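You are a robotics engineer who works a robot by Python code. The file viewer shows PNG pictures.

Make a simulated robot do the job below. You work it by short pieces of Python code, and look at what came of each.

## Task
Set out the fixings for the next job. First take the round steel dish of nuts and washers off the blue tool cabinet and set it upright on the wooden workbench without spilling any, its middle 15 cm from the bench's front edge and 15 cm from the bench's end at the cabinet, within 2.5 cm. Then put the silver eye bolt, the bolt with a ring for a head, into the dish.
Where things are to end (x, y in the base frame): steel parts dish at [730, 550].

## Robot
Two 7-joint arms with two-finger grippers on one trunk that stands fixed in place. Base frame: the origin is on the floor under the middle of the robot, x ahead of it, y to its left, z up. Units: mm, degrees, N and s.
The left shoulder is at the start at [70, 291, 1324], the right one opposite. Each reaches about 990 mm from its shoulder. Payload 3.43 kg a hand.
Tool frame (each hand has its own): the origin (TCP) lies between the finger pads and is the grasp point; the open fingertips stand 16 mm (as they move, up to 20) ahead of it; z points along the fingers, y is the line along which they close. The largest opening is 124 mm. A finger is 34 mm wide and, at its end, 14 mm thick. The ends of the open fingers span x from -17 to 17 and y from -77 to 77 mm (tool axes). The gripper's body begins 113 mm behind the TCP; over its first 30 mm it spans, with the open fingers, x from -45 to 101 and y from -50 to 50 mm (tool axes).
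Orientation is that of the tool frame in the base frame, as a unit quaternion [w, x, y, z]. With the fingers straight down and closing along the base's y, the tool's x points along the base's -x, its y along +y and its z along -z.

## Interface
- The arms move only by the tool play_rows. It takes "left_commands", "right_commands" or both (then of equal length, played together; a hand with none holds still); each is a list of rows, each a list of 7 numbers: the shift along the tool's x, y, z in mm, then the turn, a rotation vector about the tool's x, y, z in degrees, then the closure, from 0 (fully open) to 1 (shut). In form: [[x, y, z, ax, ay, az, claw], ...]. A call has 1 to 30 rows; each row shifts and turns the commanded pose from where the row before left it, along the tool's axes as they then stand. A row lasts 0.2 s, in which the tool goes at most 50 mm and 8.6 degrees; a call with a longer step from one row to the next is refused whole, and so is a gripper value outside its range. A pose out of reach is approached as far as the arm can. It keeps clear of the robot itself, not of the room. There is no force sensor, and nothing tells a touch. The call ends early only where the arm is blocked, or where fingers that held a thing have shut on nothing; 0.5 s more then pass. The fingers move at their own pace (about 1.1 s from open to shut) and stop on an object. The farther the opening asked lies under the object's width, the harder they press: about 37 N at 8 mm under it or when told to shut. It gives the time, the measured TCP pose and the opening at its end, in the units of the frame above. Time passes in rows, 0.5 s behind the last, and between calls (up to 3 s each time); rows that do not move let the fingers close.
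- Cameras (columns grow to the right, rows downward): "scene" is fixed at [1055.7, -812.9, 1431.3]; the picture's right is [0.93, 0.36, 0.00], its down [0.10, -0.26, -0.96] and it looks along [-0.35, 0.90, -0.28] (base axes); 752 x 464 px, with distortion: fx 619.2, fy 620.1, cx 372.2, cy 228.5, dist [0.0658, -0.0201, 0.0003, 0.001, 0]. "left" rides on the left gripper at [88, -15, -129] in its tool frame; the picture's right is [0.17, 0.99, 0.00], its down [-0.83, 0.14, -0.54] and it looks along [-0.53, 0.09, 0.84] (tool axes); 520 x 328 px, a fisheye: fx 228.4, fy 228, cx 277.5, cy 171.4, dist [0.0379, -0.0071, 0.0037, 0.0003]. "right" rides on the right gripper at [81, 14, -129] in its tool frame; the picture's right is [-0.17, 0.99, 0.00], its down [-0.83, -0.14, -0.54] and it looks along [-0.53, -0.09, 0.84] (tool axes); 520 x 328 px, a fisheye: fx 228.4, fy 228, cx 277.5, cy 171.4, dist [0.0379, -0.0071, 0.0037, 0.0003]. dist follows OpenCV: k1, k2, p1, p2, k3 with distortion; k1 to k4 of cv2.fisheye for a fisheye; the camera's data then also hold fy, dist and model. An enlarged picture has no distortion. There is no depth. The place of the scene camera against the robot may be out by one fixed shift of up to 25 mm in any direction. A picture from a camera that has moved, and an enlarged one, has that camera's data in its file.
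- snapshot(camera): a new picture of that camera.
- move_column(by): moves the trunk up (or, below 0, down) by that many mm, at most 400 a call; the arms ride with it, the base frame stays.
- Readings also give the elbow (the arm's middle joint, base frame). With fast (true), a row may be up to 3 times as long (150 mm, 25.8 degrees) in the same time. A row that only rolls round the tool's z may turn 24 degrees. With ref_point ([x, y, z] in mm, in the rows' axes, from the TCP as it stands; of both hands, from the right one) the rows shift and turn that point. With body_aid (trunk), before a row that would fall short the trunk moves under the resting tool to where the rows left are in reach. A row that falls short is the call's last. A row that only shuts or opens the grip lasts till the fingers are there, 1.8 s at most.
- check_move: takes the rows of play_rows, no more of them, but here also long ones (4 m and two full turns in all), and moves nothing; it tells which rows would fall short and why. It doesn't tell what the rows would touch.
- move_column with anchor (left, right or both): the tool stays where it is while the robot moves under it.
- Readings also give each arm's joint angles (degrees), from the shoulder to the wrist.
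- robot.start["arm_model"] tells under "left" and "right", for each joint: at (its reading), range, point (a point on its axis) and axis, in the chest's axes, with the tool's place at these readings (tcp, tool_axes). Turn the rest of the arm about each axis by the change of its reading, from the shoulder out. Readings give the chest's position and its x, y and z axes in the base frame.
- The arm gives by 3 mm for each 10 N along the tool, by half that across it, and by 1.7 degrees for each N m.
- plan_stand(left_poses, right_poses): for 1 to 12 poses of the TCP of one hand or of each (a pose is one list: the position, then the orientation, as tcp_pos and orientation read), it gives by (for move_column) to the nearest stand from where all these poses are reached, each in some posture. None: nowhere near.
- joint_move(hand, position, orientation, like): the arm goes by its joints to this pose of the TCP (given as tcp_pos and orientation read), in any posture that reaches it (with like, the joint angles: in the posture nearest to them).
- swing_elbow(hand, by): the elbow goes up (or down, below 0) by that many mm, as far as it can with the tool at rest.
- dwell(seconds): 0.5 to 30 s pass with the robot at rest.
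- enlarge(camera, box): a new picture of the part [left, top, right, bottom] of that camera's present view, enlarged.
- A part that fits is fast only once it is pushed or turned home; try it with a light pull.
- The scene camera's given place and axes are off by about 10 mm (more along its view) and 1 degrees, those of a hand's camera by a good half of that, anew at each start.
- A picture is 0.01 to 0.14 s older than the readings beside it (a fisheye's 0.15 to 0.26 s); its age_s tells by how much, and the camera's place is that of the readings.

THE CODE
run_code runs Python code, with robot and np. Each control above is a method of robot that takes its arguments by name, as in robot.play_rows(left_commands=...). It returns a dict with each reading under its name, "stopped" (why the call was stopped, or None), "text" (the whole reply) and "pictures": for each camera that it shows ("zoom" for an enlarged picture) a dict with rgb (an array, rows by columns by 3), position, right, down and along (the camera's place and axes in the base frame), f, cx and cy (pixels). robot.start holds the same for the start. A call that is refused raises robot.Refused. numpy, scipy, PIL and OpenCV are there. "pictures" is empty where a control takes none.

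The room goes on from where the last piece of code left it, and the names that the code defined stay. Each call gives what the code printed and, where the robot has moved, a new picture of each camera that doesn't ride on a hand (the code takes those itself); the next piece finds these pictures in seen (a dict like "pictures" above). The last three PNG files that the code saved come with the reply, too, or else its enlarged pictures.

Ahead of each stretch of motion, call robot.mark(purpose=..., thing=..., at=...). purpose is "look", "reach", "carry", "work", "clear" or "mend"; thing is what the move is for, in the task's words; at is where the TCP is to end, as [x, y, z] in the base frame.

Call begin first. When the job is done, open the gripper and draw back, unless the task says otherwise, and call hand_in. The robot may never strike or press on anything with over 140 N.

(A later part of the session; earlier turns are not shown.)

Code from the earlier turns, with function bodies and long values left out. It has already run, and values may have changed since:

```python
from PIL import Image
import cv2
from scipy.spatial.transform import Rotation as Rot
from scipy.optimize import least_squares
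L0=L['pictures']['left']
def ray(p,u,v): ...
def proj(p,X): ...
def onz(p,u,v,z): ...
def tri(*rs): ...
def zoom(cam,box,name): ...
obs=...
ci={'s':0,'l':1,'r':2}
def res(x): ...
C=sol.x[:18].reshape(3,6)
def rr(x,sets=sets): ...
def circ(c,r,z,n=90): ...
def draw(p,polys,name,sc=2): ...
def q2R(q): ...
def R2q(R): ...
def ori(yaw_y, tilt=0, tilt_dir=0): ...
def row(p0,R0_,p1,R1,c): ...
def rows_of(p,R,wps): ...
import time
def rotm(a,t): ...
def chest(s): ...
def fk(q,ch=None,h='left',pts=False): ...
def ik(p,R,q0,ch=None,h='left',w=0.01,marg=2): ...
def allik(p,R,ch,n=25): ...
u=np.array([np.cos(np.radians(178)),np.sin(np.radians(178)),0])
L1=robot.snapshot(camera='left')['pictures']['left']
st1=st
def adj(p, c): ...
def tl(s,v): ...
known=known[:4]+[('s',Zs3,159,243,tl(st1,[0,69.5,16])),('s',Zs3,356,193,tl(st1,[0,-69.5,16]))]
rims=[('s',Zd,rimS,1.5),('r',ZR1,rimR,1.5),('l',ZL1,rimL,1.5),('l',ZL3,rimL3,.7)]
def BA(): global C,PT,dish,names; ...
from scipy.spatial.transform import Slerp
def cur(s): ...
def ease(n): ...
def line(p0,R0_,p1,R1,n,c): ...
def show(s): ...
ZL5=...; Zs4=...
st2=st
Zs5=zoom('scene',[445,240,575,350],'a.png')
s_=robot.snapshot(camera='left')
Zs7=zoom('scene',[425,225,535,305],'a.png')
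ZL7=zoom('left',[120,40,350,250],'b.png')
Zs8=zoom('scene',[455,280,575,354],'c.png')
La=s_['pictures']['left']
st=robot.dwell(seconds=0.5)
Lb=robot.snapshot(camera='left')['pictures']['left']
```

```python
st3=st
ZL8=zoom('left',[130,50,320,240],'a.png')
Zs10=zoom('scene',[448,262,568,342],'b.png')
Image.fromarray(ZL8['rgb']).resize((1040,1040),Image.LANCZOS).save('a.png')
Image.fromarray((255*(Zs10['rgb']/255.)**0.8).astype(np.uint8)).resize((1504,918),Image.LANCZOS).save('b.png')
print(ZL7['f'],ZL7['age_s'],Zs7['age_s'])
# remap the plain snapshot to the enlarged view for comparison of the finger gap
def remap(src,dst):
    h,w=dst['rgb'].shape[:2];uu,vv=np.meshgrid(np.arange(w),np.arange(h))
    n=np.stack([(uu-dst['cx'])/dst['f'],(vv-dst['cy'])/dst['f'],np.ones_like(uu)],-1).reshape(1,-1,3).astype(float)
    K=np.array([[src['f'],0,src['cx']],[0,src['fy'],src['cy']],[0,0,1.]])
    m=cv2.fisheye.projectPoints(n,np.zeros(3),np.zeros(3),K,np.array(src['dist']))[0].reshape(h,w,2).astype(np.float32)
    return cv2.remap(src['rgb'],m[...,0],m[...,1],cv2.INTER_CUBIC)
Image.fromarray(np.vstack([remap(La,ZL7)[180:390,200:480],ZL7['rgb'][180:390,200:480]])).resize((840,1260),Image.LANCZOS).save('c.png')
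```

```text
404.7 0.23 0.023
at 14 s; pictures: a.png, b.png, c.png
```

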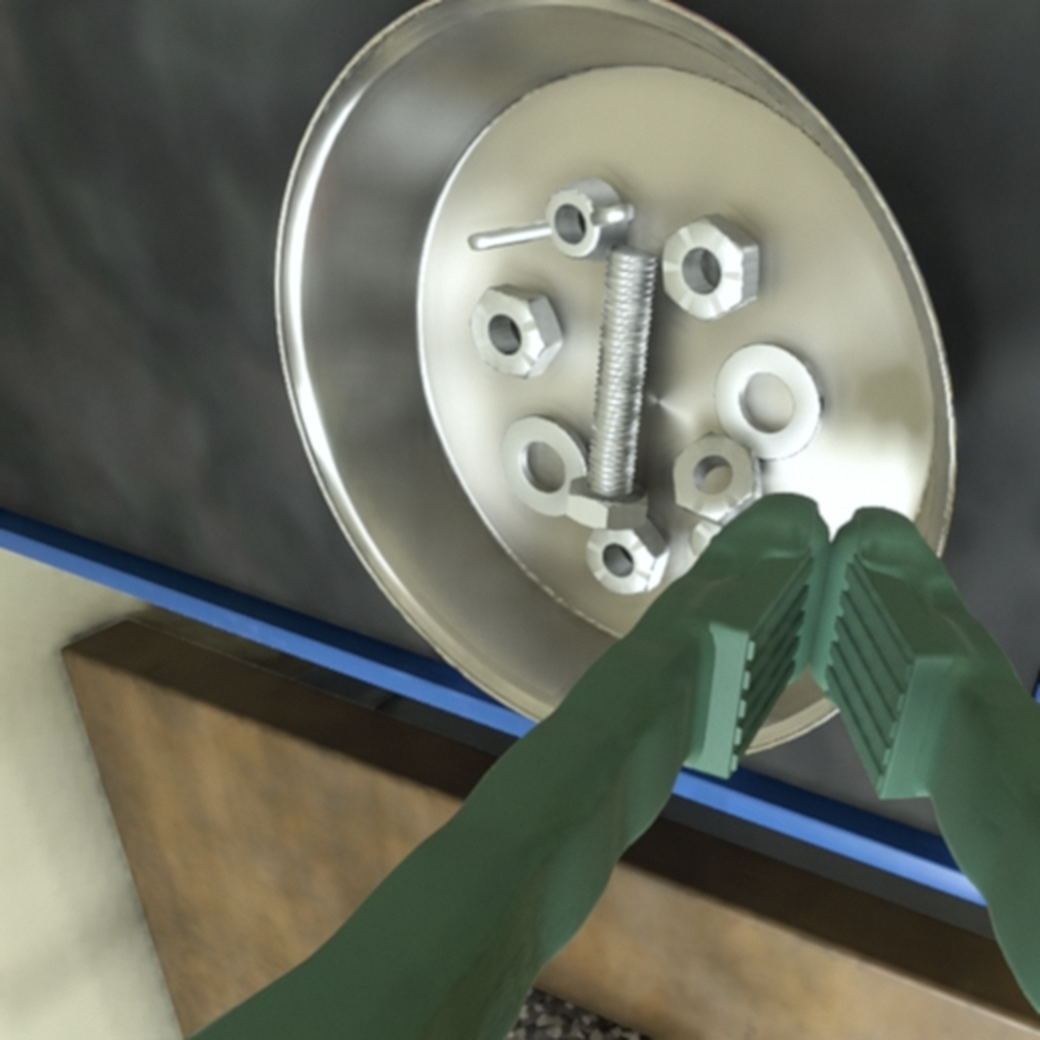

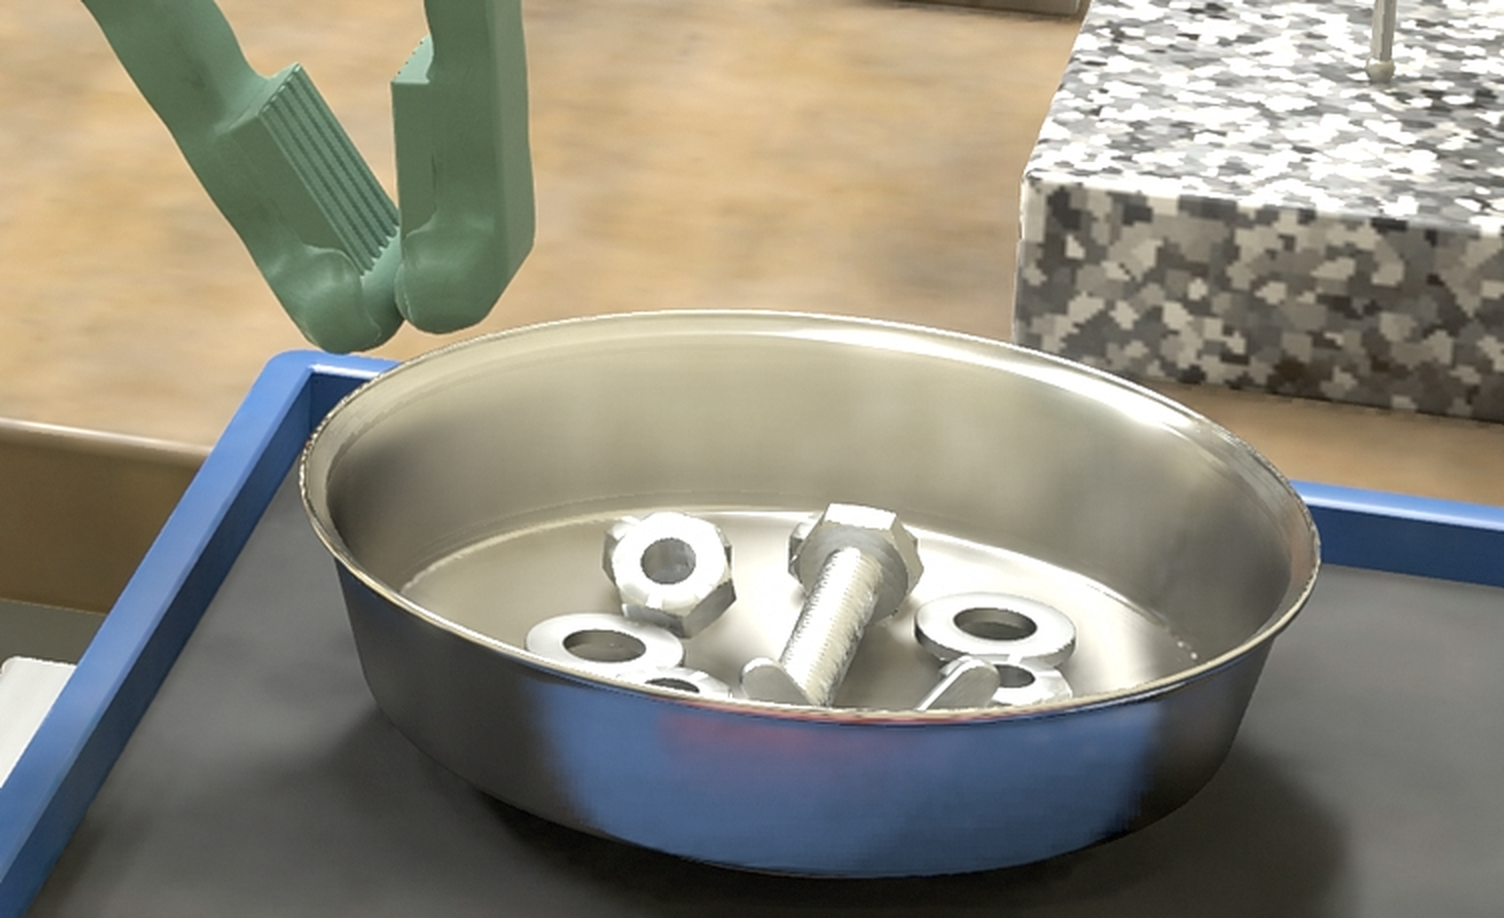

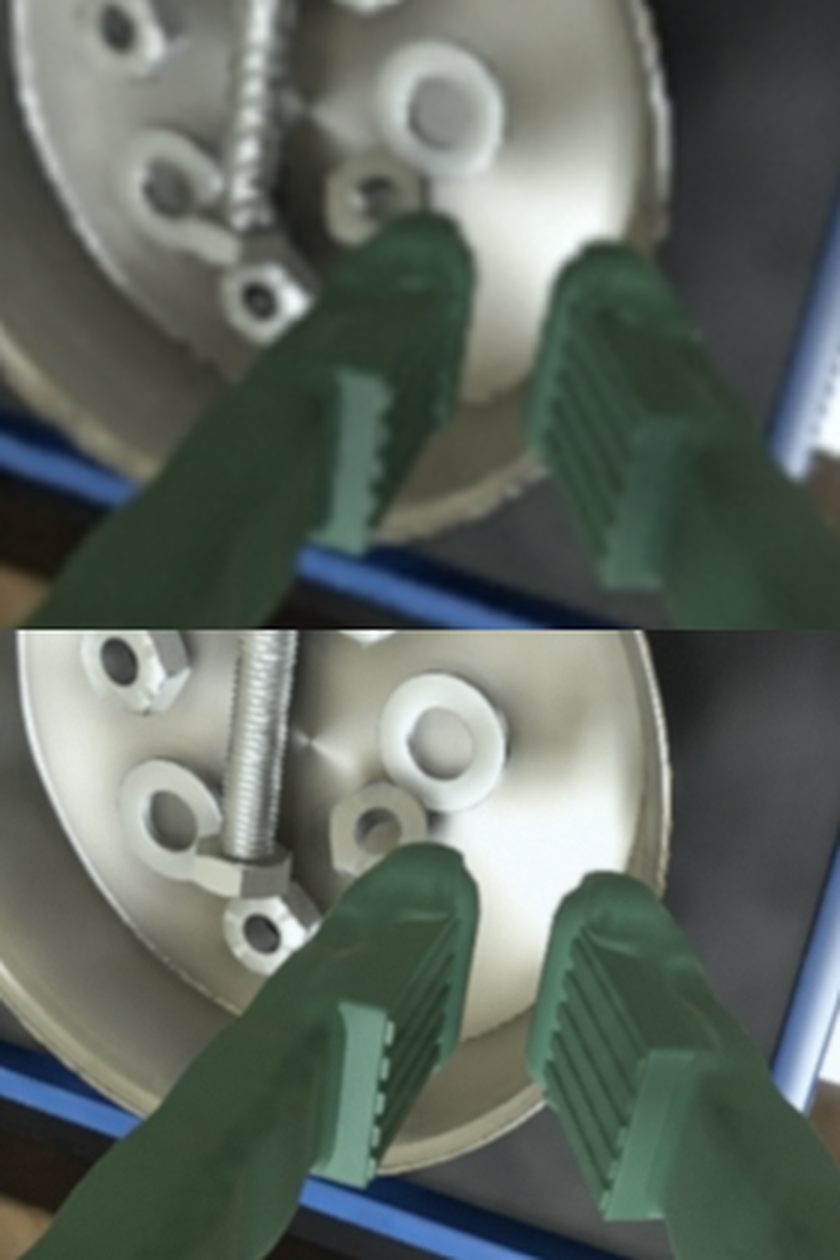

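```python
h=lambda u,v:(u/2-.25,v/2-.25)
def O(c,p,u,v,two=True): return (c,p,*(h(u,v) if two else (u,v)))
ob2=dict(obs)
for n,a,b in [('on',(257,116),(915,657)),('of',(299,62),(879,798)),('in',(392,83),(749,632)),('if',(427,35),(728,779)),('wa2',(603,645),(767,402)),('wb2',(995,623),(543,466)),('nb2',(1005,675),(503,333)),('ln2',(668,560),(711,474)),('bn2',(672,690),(701,269))]:
    ob2[n]=[O('s',Zs10,*a),O('l',ZL8,*b)]
for n,a,b in [('on1',(217,342),(872,643)),('of1',(258,290),(840,752)),('in1',(468,287),(617,602)),('if1',(499,240),(604,719))]:
    ob2[n]=[O('s',Zs4,*a),O('l',ZL5,*b)]
ob2['bb']=obs['bb']+[O('l',ZL8,61,650)]
rS10=[h(*a) for a in [(299,480),(312,435),(360,385),(440,347),(560,320),(700,309),(850,317),(1000,342),(1130,382),(1230,430),(1297,490),(1321,555),(1305,605),(1250,655),(1150,695),(1000,720),(850,722),(700,707),(560,678),(440,632),(350,570),(310,520)]]
rL8=[h(*a) for a in [(415,7),(350,62),(305,135),(280,220),(275,300),(288,400),(325,500),(380,590),(450,665),(520,715),(780,745),(830,718),(945,550),(957,450),(945,340),(910,235),(850,130),(780,58),(700,10)]]
fL8=[h(*a) for a in [(417,320),(425,240),(460,160),(520,98),(600,68),(680,70),(430,410),(470,505),(530,578),(600,628)]]
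fS10=[h(*a) for a in [(400,590),(450,555),(550,523),(750,510),(950,528),(1050,560),(1140,605)]]
views=[L0,L1,ZL5,ZL8];vst=[robot.start,st1,st2,st3]
def vid(p): return int(np.argmin([np.linalg.norm(p['position']-v['position']) for v in views]))
def cam(c,p,Cc,V):
    q=adj(p,Cc[ci[c]])
    if c=='l':
        i=vid(p);Rm=Rot.from_rotvec(np.radians(V[i,3:])).as_matrix();t=np.array(vst[i]['left_tcp_pos'])
        q['position']=t+Rm@(q['position']-t)+V[i,:3]
        for k in ('right','down','along'):q[k]=Rm@q[k]
    return q
nm2=list(ob2)
def f2(x):
    d1,d2,Cc,V,X=x[:4],np.r_[x[4:6],x[2:4]],x[6:24].reshape(3,6),x[24:48].reshape(4,6),x[48:].reshape(-1,3);r=[];cache={}
    def cm(c,p):
        if id(p) not in cache: cache[id(p)]=cam(c,p,Cc,V)
        return cache[id(p)]
    for c,p,pts,s in rims: r+=list(rr(d1,[(cm(c,p),pts)])/s)
    for c,p,pts,s in (('s',Zs10,rS10,1.5),('l',ZL8,rL8,.5)): r+=list(rr(d2,[(cm(c,p),pts)])/s)
    for i,n in enumerate(nm2):
        for c,p,u_,v_ in ob2[n]: r+=list((proj(cm(c,p),X[i])[0]-[u_,v_])/1.3)
    for c,p,u_,v_,P in known: r+=list((proj(cm(c,p),P)[0]-[u_,v_])/4)
    r+=list(Cc[0]/[18,18,18,.7,.7,.7])+list(Cc[1]/[3.5,3.5,3.5,.4,.4,.4])+list(Cc[2]/[3.5,3.5,3.5,.4,.4,.4])+list((V/[1,1,1,.25,.25,.25]).ravel())
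    g=lambda n:X[nm2.index(n)]
    r+=[g('bc')[2]-g('bb')[2],g('bc')[2]-g('w1')[2],g('bc')[2]-g('w2')[2],g('cc')[2]-g('cb')[2]]
    for sfx,i in (('',3),('1',2)):
        T=[q2R(vst[i]['left_orientation']).inv().apply(g(n+sfx)-vst[i]['left_tcp_pos']-V[i,:3]) for n in ('on','of','in','if')]
        r+=list(np.mean(T,0)[:2]/.3)
    return np.array(r)
x0=np.concatenate([[933,181,997,76,925,183],C.ravel(),np.zeros(24)]+[tri(*[ray(adj(p,C[ci[c]]),a,b) for c,p,a,b in ob2[n]])[0] for n in nm2])
t0=time.time();s3=least_squares(f2,x0,loss='soft_l1',max_nfev=25,x_scale='jac');x=s3.x;print(time.time()-t0,s3.cost)
C2=x[6:24].reshape(3,6);V=x[24:48].reshape(4,6);PT=dict(zip(nm2,x[48:].reshape(-1,3)));d2=np.r_[x[4:6],x[2:4]]
print(x[:6].round(1));print(C2.round(2));print(V.round(2));print({n:X.round(1).tolist() for n,X in PT.items()})
for sfx,i in (('',3),('1',2)): print([q2R(vst[i]['left_orientation']).inv().apply(PT[n+sfx]-vst[i]['left_tcp_pos']-V[i,:3]).round(1) for n in ('on','of','in','if')])
cs,cl=cam('s',Zs10,C2,V),cam('l',ZL8,C2,V)
print('floor',least_squares(lambda y:rr([d2[0],d2[1],y[0],y[1]],[(cl,fL8),(cs,fS10)]),[972,60]).x, 'centre',tri(ray(cl,*h(661,402)),(np.r_[d2[:2],0],np.array([0,0,1.]))))
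print('tip spheres',tri(ray(cs,*h(440,288)),ray(cl,*h(786,535))),tri(ray(cs,*h(338,308)),ray(cl,*h(873,548))))
```

```text
14.189367294311523 57.86730711296744
[932.3 180.  997.7  75.8 924.4 180. ]
[[-2.670e+00 -4.260e+00 -2.242e+01 -9.000e-01 -1.000e-02  6.500e-01]
 [ 1.940e+00  9.450e+00 -2.300e-01 -1.500e-01  1.300e-01 -1.900e-01]
 [ 9.370e+00 -3.910e+00 -1.225e+01 -1.800e-01 -2.000e-01 -3.100e-01]]
[[-0.21 -0.84  0.58 -0.1  -0.18 -0.08]
 [ 0.12  0.   -1.04 -0.1   0.07  0.09]
 [-1.27  0.29  1.86  0.13  0.06 -0.08]
 [ 1.2   0.   -0.56 -0.31 -0.03  0.08]]
{'bc': [579.9, 402.2, 892.1], 'ring': [770.6, 692.5, 897.3], 'tip': [709.2, 658.0, 897.4], 'cc': [820.7, 289.0, 964.6], 'g1': [1090.5, 497.2, 936.8], 'g2': [920.6, 646.3, 931.8], 'p1': [844.5, 705.2, 905.7], 'p2': [900.9, 708.6, 907.2], 'p3': [838.1, 796.0, 906.6], 'p4': [896.1, 800.5, 906.7], 'w1': [836.5, 864.7, 892.0], 'w2': [759.0, 864.9, 892.1], 'bh': [644.3, 771.0, 932.0], 'cl': [900.5, 83.8, 960.9], 'bb': [1280.6, 404.8, 892.5], 'cb': [1279.9, 289.7, 964.5], 'wa': [896.3, 171.0, 973.5], 'wb': [959.9, 202.0, 972.9], 'nb': [967.1, 171.3, 978.5], 'on': [839.8, 175.1, 1051.3], 'of': [840.7, 199.2, 1051.7], 'in': [860.4, 174.3, 1059.5], 'if': [861.0, 198.9, 1059.0], 'wa2': [896.6, 172.4, 973.1], 'wb2': [951.5, 201.0, 972.8], 'nb2': [956.8, 170.3, 978.7], 'ln2': [903.6, 187.3, 982.0], 'bn2': [911.1, 148.4, 978.6], 'on1': [833.4, 174.7, 1004.0], 'of1': [834.4, 199.8, 1003.4], 'in1': [874.6, 172.4, 1020.4], 'if1': [875.1, 197.4, 1019.3]}
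[array([ 12.1,  11.1, -21.9]), array([-12.1,  11.1, -22.1]), array([ 12.1, -11.1, -22.1]), array([-12.5, -10.5, -21.7])]
[array([ 12.3,  21.6, -15.2]), array([-12.9,  21.9, -14.6]), array([ 13. , -22.7, -15.7]), array([-12. , -21.9, -14.7])]
floor [969.02029718  63.73830128] centre (array([924.3, 180.1, 967.1]), [0.2, 0.2])
tip spheres (array([ 868.9,  174.8, 1027.1]), [0.1, 0.1]) (array([ 854.5,  174.3, 1022.5]), [1.1, 1.1])
at 14 s; pictures: none, as the robot has not moved
```

```python
def bez(P,s):
    P=[np.array(a,float) for a in P]
    while len(P)>1: P=[a+(b-a)*s for a,b in zip(P[:-1],P[1:])]
    return P[0]
def curve(P,R0_,R1,n,c,rend=1.0):
    sl=Slerp([0,1],Rot.concatenate([R0_,R1]));t=np.minimum(1,np.arange(1,n+1)/n/rend);t=t*t*(3-2*t)
    cs=c if hasattr(c,'__len__') else [c]*n
    return [(bez(P,s),sl(min(1,a)),k) for s,a,k in zip(ease(n),t,cs)]
RG2=ori(178,27,-2)
G2=np.array([924.4,180,985.5])+u*71.6
p,Rc=cur(st)
wp=curve([p,[839,183,1030],[841,183,1014],G2],Rc,RG2,11,0.84,.6)
print([w[0].round(0).tolist() for w in wp])
rws=rows_of(p,Rc,wp);ck=robot.check_move(left_commands=rws)['text'];print(ck)
if 'every row' in ck:
    robot.mark(purpose='mend',thing='steel dish of nuts and washers',at=[float(v) for v in G2.round(0)])
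    st=robot.play_rows(left_commands=rws);show(st);st4=st
    Zs11=zoom('scene',[448,262,568,342],'a.png');ZL9=zoom('left',[130,50,320,240],'b.png')
    draw(adj(Zs11,C2[0]),[circ(d2,d2[3],d2[2])],'a.png');draw(adj(ZL9,C2[1]),[circ(d2,d2[3],d2[2])],'b.png')
```

```text
[[856.0, 186.0, 1035.0], [853.0, 186.0, 1034.0], [849.0, 185.0, 1031.0], [846.0, 184.0, 1028.0], [844.0, 184.0, 1022.0], [844.0, 183.0, 1016.0], [845.0, 183.0, 1008.0], [847.0, 183.0, 1000.0], [850.0, 183.0, 993.0], [852.0, 183.0, 987.0], [853.0, 182.0, 986.0]]
every row is in reach
None {'clock': 16.1, 'left_tcp_pos': [854.5, 183.1, 985.1], 'left_orientation': [0.16, -0.677, 0.699, -0.165], 'left_width': 19.8, 'left_joint angles': [80.4, -4.9, -8.8, 51.9, -4.7, -80.7, 103.0], 'left_elbow': [406.5, 251.7, 1132.2], 'chest position': [51.9, -0.2, 1331.5]}
at 16 s; pictures: scene, a.png, b.png
```

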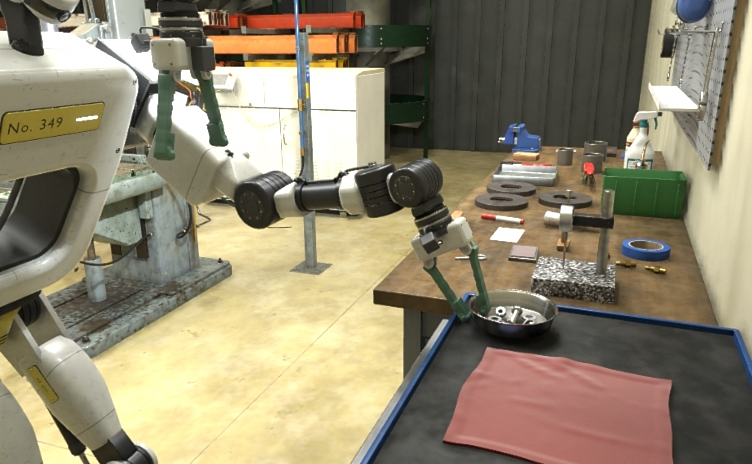

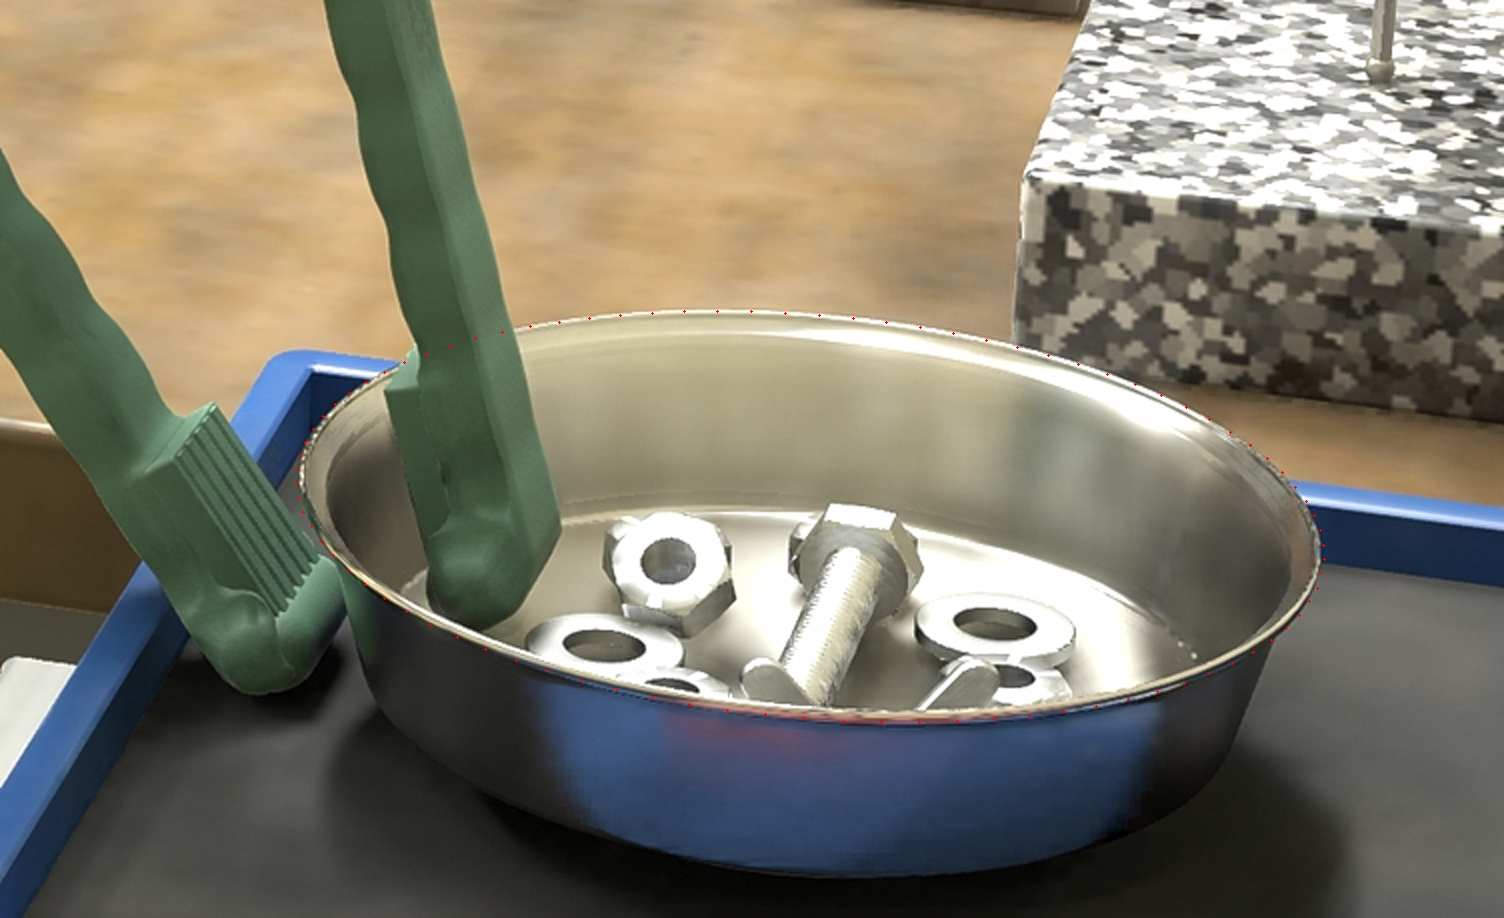

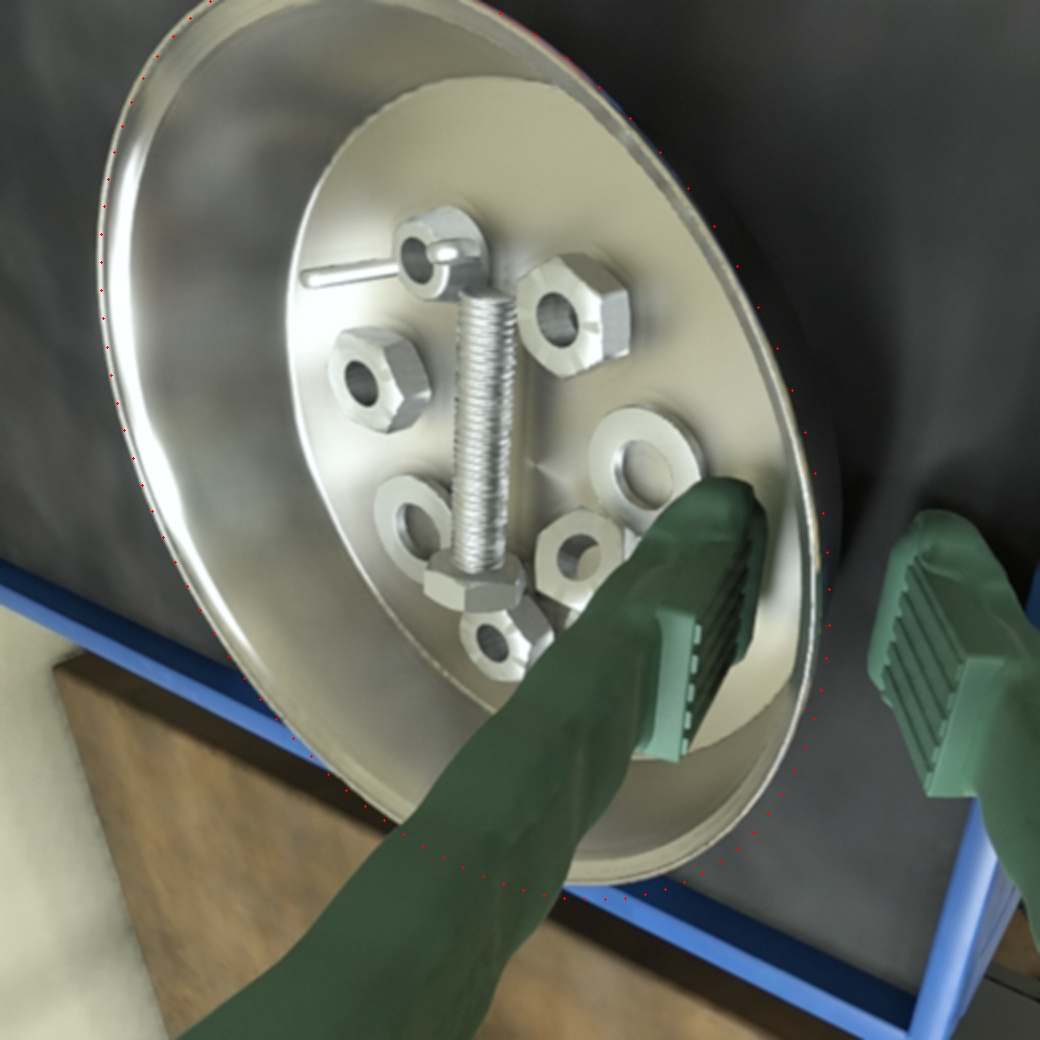

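```python
cs=adj(Zs11,C2[0])
def refit(p,pairs,circs=()):
    def f(c):
        q=adj(p,c);r=list(c/[2,2,2,.4,.4,.4])
        for X,uv in pairs: r+=list(proj(q,X)[0]-uv)
        for d,pts in circs: r+=list(rr(d,[(q,pts)])/.5)
        return np.array(r)
    s=least_squares(f,np.zeros(6),loss='soft_l1');print(s.x.round(2),round(s.cost,1));return adj(p,s.x)
rL9=[h(*a) for a in [(97,250),(110,130),(160,45),(115,410),(190,600),(280,720),(400,825),(620,886),(720,845),(790,740),(822,600),(800,430),(740,285),(640,130),(530,35)]]
cl=refit(adj(ZL9,C2[1]),[(PT['wa2'],h(642,473)),(PT['wb2'],h(418,532)),(PT['nb2'],h(361,383)),(PT['bn2'],h(557,320))],[(d2,rL9)])
for n,a,b in [('on',(174,460),(964,658)),('of',(214,402),(926,795)),('in',(384,390),(697,615)),('isph',(474,585),(728,522)),('osph',(255,652),(938,552))]:
    print(n,tri(ray(cs,*h(*a)),ray(cl,*h(*b))))
```

```text
[ 0.11  1.37 -1.94 -0.13  0.4   0.08] 9.9
on (array([828.7, 173.6, 993.2]), [0.2, 0.2])
of (array([829.3, 198.3, 993.1]), [0.1, 0.1])
in (array([ 861.6,  171.5, 1010.5]), [0.1, 0.1])
isph (array([876. , 172.8, 979.3]), [0.7, 0.7])
osph (array([843.4, 172.5, 963.7]), [0.5, 0.5])
at 16 s; pictures: none, as the robot has not moved
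```

```python
st=robot.play_rows(left_commands=[[0,0,0,0,0,0,1]]*2);show(st)
Za=zoom('scene',[448,262,568,342],'a.png')
st=robot.play_rows(left_commands=[[0,0,0,0,0,0,1]]*3);show(st);st5=st
Zs12=zoom('scene',[448,262,568,342],'b.png');ZL10=zoom('left',[130,50,320,240],'c.png')
draw(adj(Zs12,C2[0]),[circ(d2,d2[3],d2[2])],'b.png')
```

```text
None {'clock': 17.1, 'left_tcp_pos': [854.5, 183.0, 984.8], 'left_orientation': [0.16, -0.676, 0.701, -0.165], 'left_width': 4.3, 'left_joint angles': [80.5, -4.9, -8.7, 51.6, -4.8, -80.8, 102.9], 'left_elbow': [402.2, 253.4, 1134.3], 'chest position': [52.0, -0.2, 1331.5]}
None {'clock': 17.8, 'left_tcp_pos': [854.5, 183.0, 984.8], 'left_orientation': [0.16, -0.676, 0.701, -0.165], 'left_width': 4.3, 'left_joint angles': [80.5, -4.9, -8.7, 51.6, -4.8, -80.8, 102.9], 'left_elbow': [402.2, 253.4, 1134.3], 'chest position': [52.0, -0.2, 1331.5]}
at 18 s; pictures: scene, a.png, c.png, b.png
```

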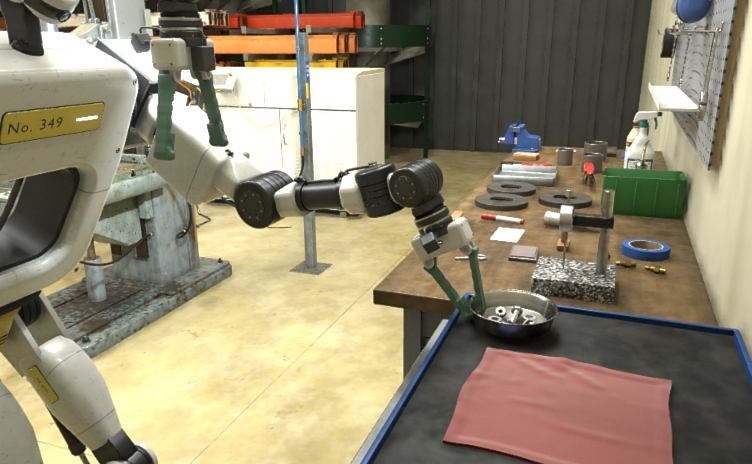

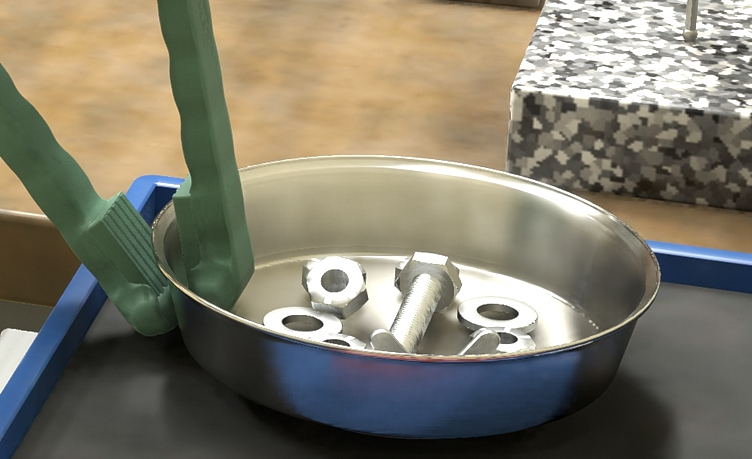

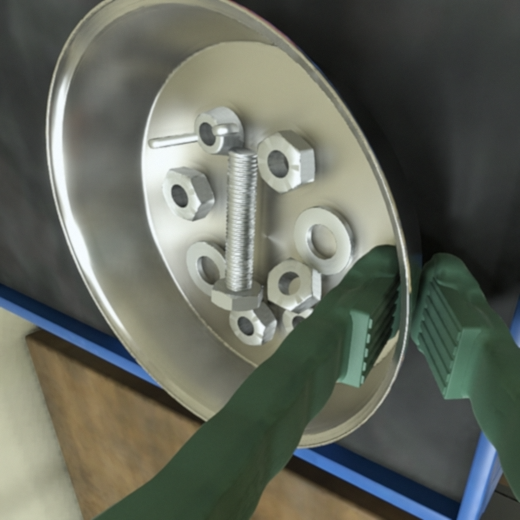

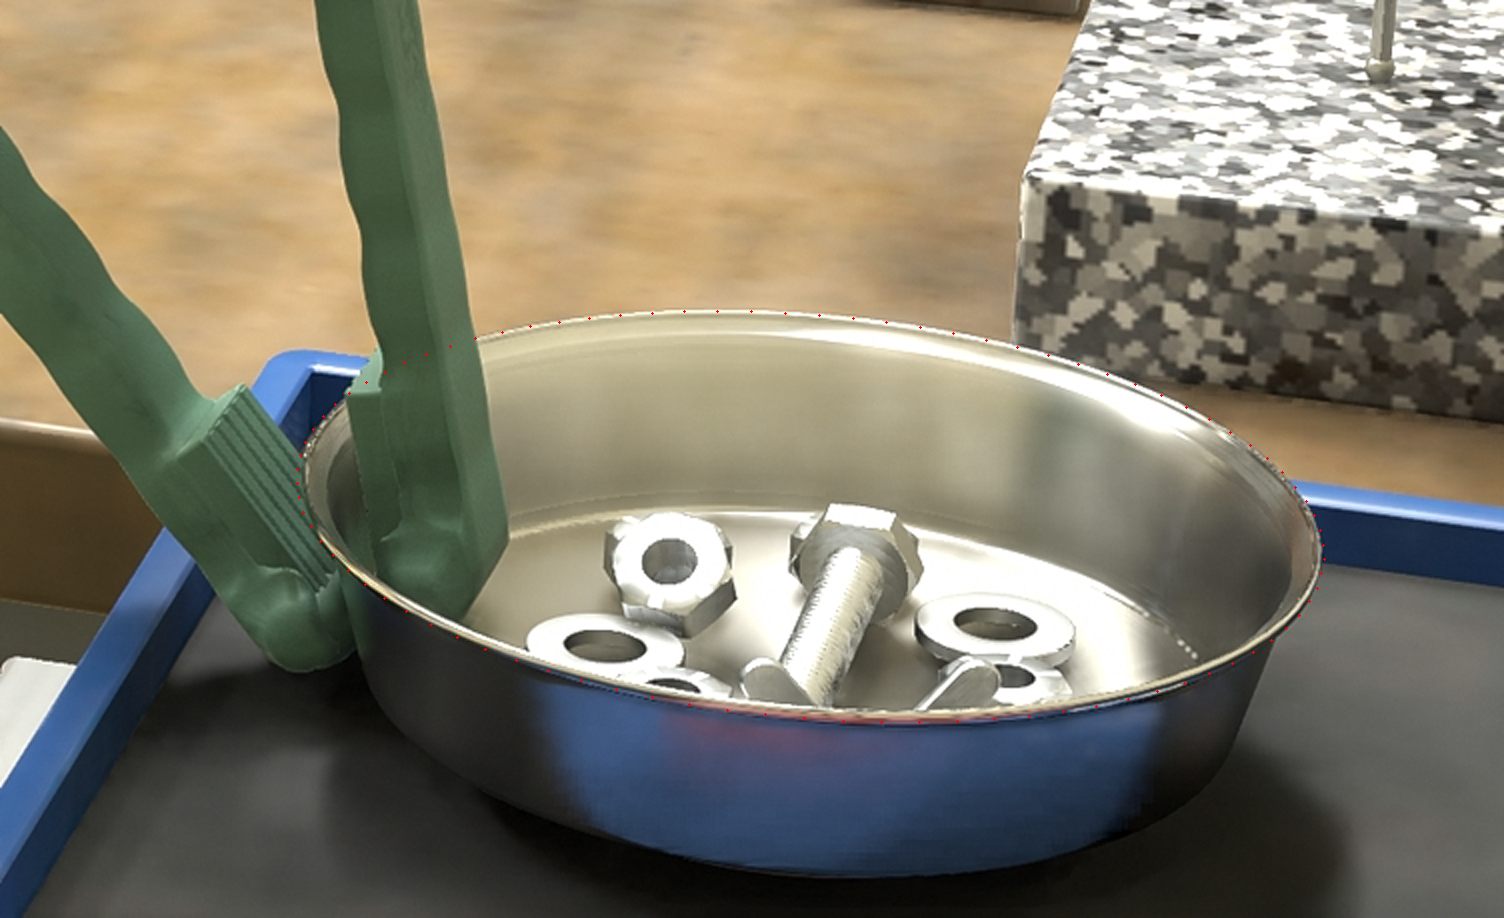

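```python
robot.mark(purpose='carry',thing='steel dish of nuts and washers',at=[663.,528.,924.])
p,Rc=cur(st)
st=robot.play_rows(left_commands=rows_of(p,Rc,line(p,Rc,p+[-1,0,20],Rc,5,1)));show(st);st6=st
Zs13=zoom('scene',[448,262,568,342],'b.png');ZL11=zoom('left',[130,50,320,240],'c.png')
draw(adj(Zs13,C2[0]),[circ(d2,d2[3],d2[2]),circ(d2+[-1,0,0,0],d2[3],d2[2]+20)],'b.png')
```

```text
None {'clock': 19.2, 'left_tcp_pos': [852.6, 181.5, 1005.2], 'left_orientation': [0.159, -0.676, 0.7, -0.167], 'left_width': 5.0, 'left_joint angles': [80.7, -5.2, -8.1, 54.4, -4.7, -83.7, 102.6], 'left_elbow': [404.3, 249.9, 1135.9], 'chest position': [53.0, -0.6, 1331.7]}
at 19 s; pictures: scene, c.png, b.png
```

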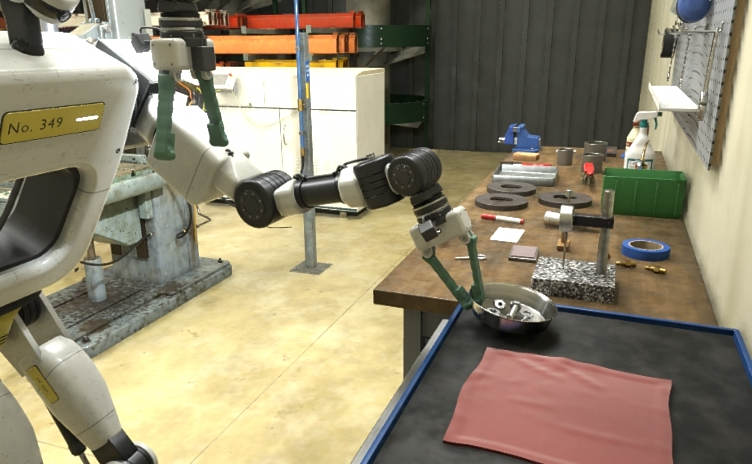

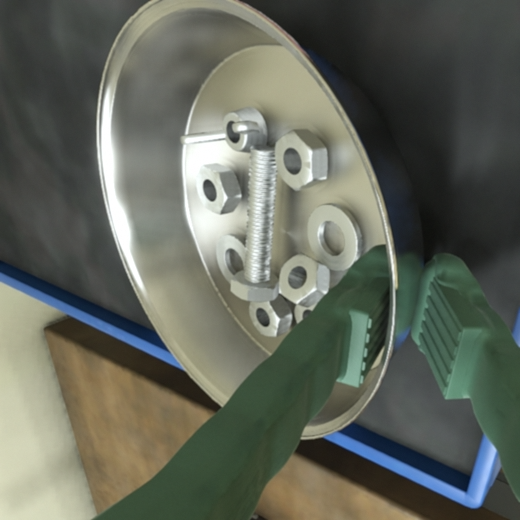

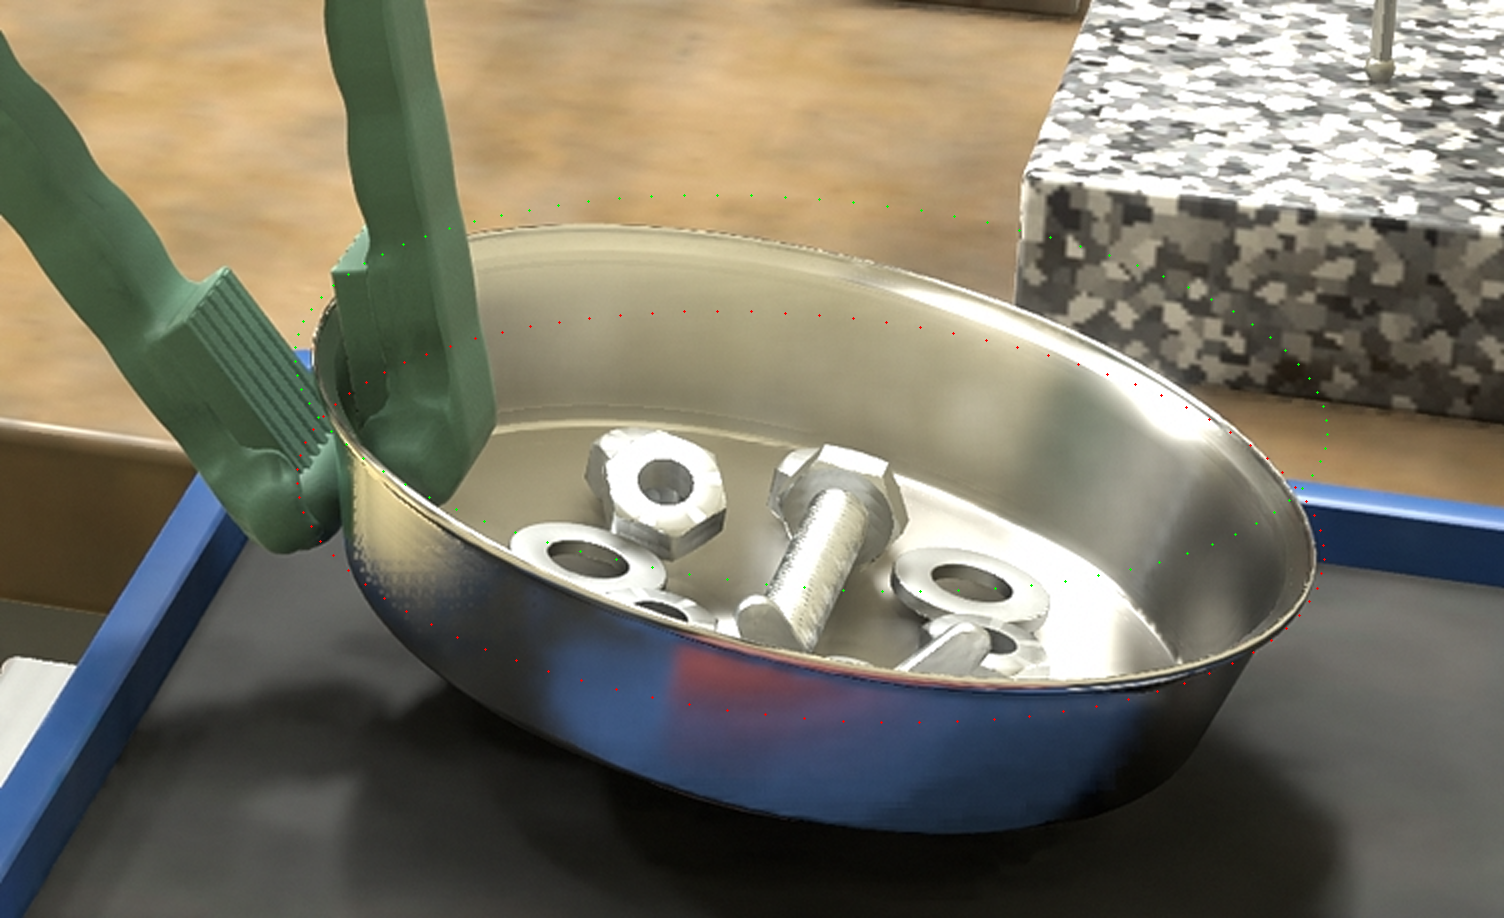

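```python
def circ3(c,rv,r,dz=0,n=90):
    return Rot.from_rotvec(np.radians([rv[0],rv[1],0])).apply(circ([0,0],r,dz,n))+c
def rr3(x,sets,r=75.8):
    nrm=Rot.from_rotvec(np.radians([x[3],x[4],0])).apply([0,0,1]);o=[]
    for p,pts,s in sets:
        for a,b in pts:
            oo,d=ray(p,a,b);X=oo+d*((x[:3]-oo)@nrm)/(d@nrm);o.append((np.linalg.norm(X-x[:3])-r)/s)
    return np.array(o)
rS13=[h(*a) for a in [(312,345),(328,298),(470,233),(620,224),(760,240),(900,268),(1030,308),(1150,372),(1250,440),(1305,510),(1316,565),(1295,620),(1240,660),(1150,685),(1030,694),(900,683),(760,655),(620,608),(500,552),(400,487),(335,420)]]
rL11=[(97,140),(100,90),(113,45),(142,8),(104,200),(125,275),(160,345),(200,392),(315,439),(355,422),(383,378),(397,310),(394,245),(375,175),(340,100),(300,47),(250,8)]
cs=adj(Zs13,C2[0]);cl=adj(ZL11,C2[1])
for ss in ([(cs,rS13,1)],[(cl,rL11,.5)],[(cs,rS13,1),(cl,rL11,.5)]):
    s=least_squares(rr3,[924,180,1007,0,8],args=(ss,));print(s.x.round(1),round(s.cost,1))
print('before',least_squares(rr3,[924,180,998,0,0],args=([(adj(ZL9,C2[1]),rL9,.5)],)).x.round(1),least_squares(rr3,[924,180,998,0,0],args=([(cs,rS10,1)],)).x.round(1))
for pts in (rS10,rS13): print(least_squares(lambda y:rr3(np.array([y[0],179.5,y[1],y[2],y[3]]),[(cs,pts,1)]),[924,1000,0,4]).x.round(1))
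Zz=zoom('scene',[470,305,570,352],'a.png')
Image.fromarray((255*np.clip(Zz['rgb']/110.,0,1)**0.6).astype(np.uint8)).resize((1504,918),Image.LANCZOS).save('a.png')
```

```text
[9.2460e+02 1.8320e+02 1.0063e+03 1.0000e-01 8.7000e+00] 3.1
[9.257e+02 1.804e+02 1.009e+03 1.000e+00 8.000e+00] 8.0
[9.261e+02 1.806e+02 1.008e+03 6.000e-01 7.600e+00] 74.4
before [ 9.270e+02  1.800e+02  9.961e+02  0.000e+00 -8.000e-01] [9.239e+02 1.831e+02 9.964e+02 3.000e-01 1.000e-01]
[9.244e+02 9.979e+02 2.000e-01 0.000e+00]
[ 925.1 1007.9   -0.     8.7]
at 19 s; pictures: a.png
```

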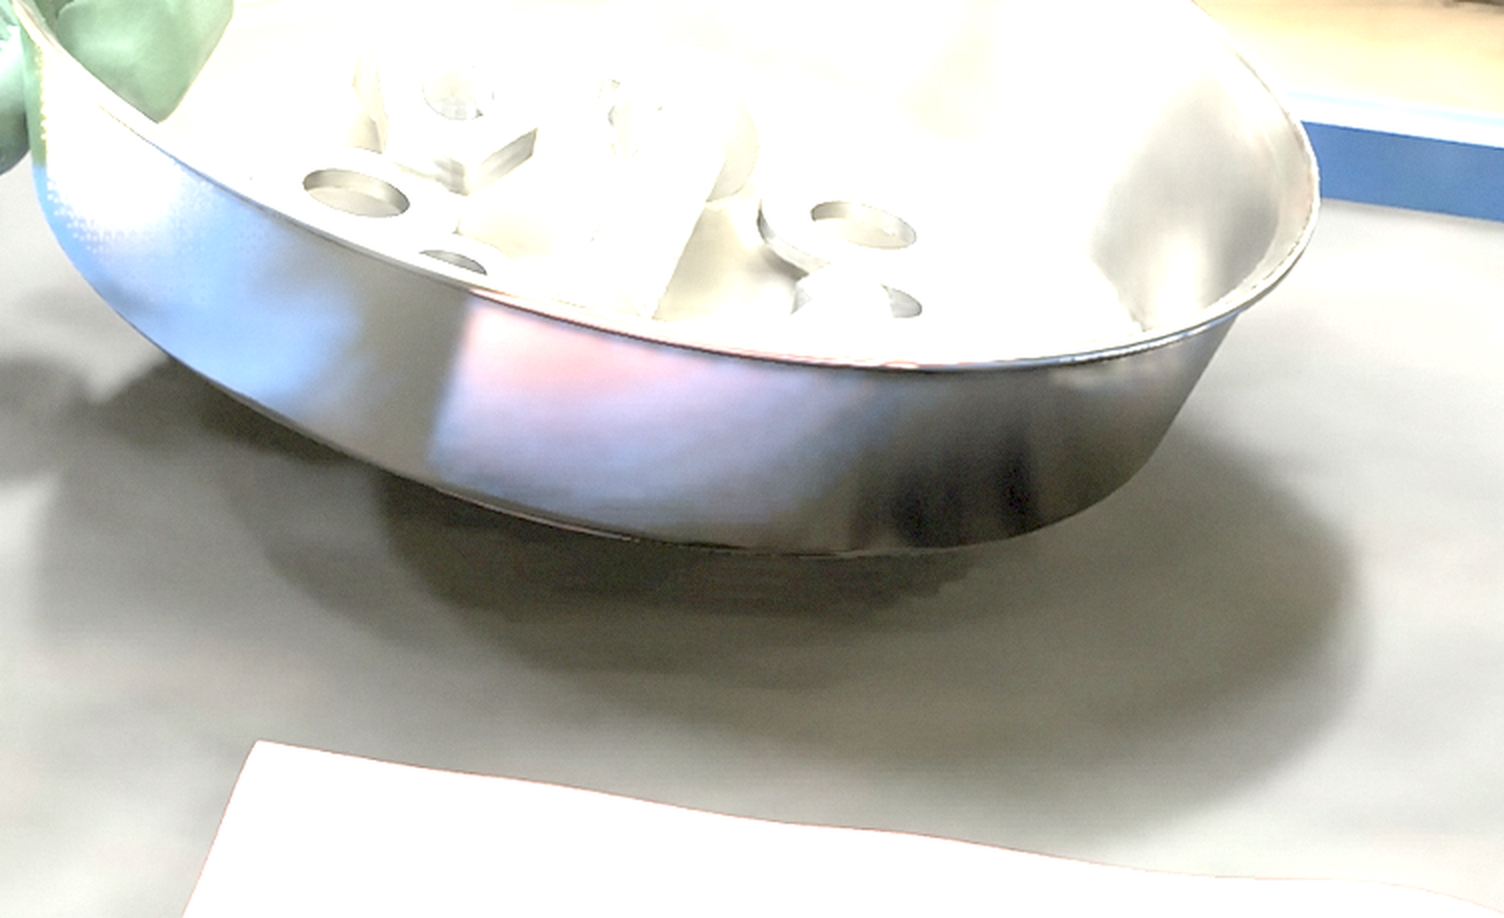

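```python
p,Rc=cur(st)
RG3=ori(178,36,-2)
st=robot.play_rows(left_commands=rows_of(p,Rc,line(p,Rc,p+[-4,5,15],RG3,6,1)));show(st);st7=st
Zs14=zoom('scene',[448,252,568,332],'b.png');ZL12=zoom('left',[130,50,320,240],'c.png')
Image.fromarray(np.hstack([ZL11['rgb'],ZL12['rgb']])).save('c.png')
draw(adj(Zs14,C2[0]),[circ(d2+[-3,5,0,0],d2[3],d2[2]+36)],'b.png')
```

```text
None {'clock': 20.7, 'left_tcp_pos': [848.3, 188.4, 1021.4], 'left_orientation': [0.215, -0.661, 0.684, -0.224], 'left_width': 5.3, 'left_joint angles': [73.8, -2.2, -10.8, 67.8, -8.1, -80.1, 107.5], 'left_elbow': [381.4, 270.3, 1093.0], 'chest position': [53.0, -0.5, 1331.7]}
at 21 s; pictures: scene, c.png, b.png
```

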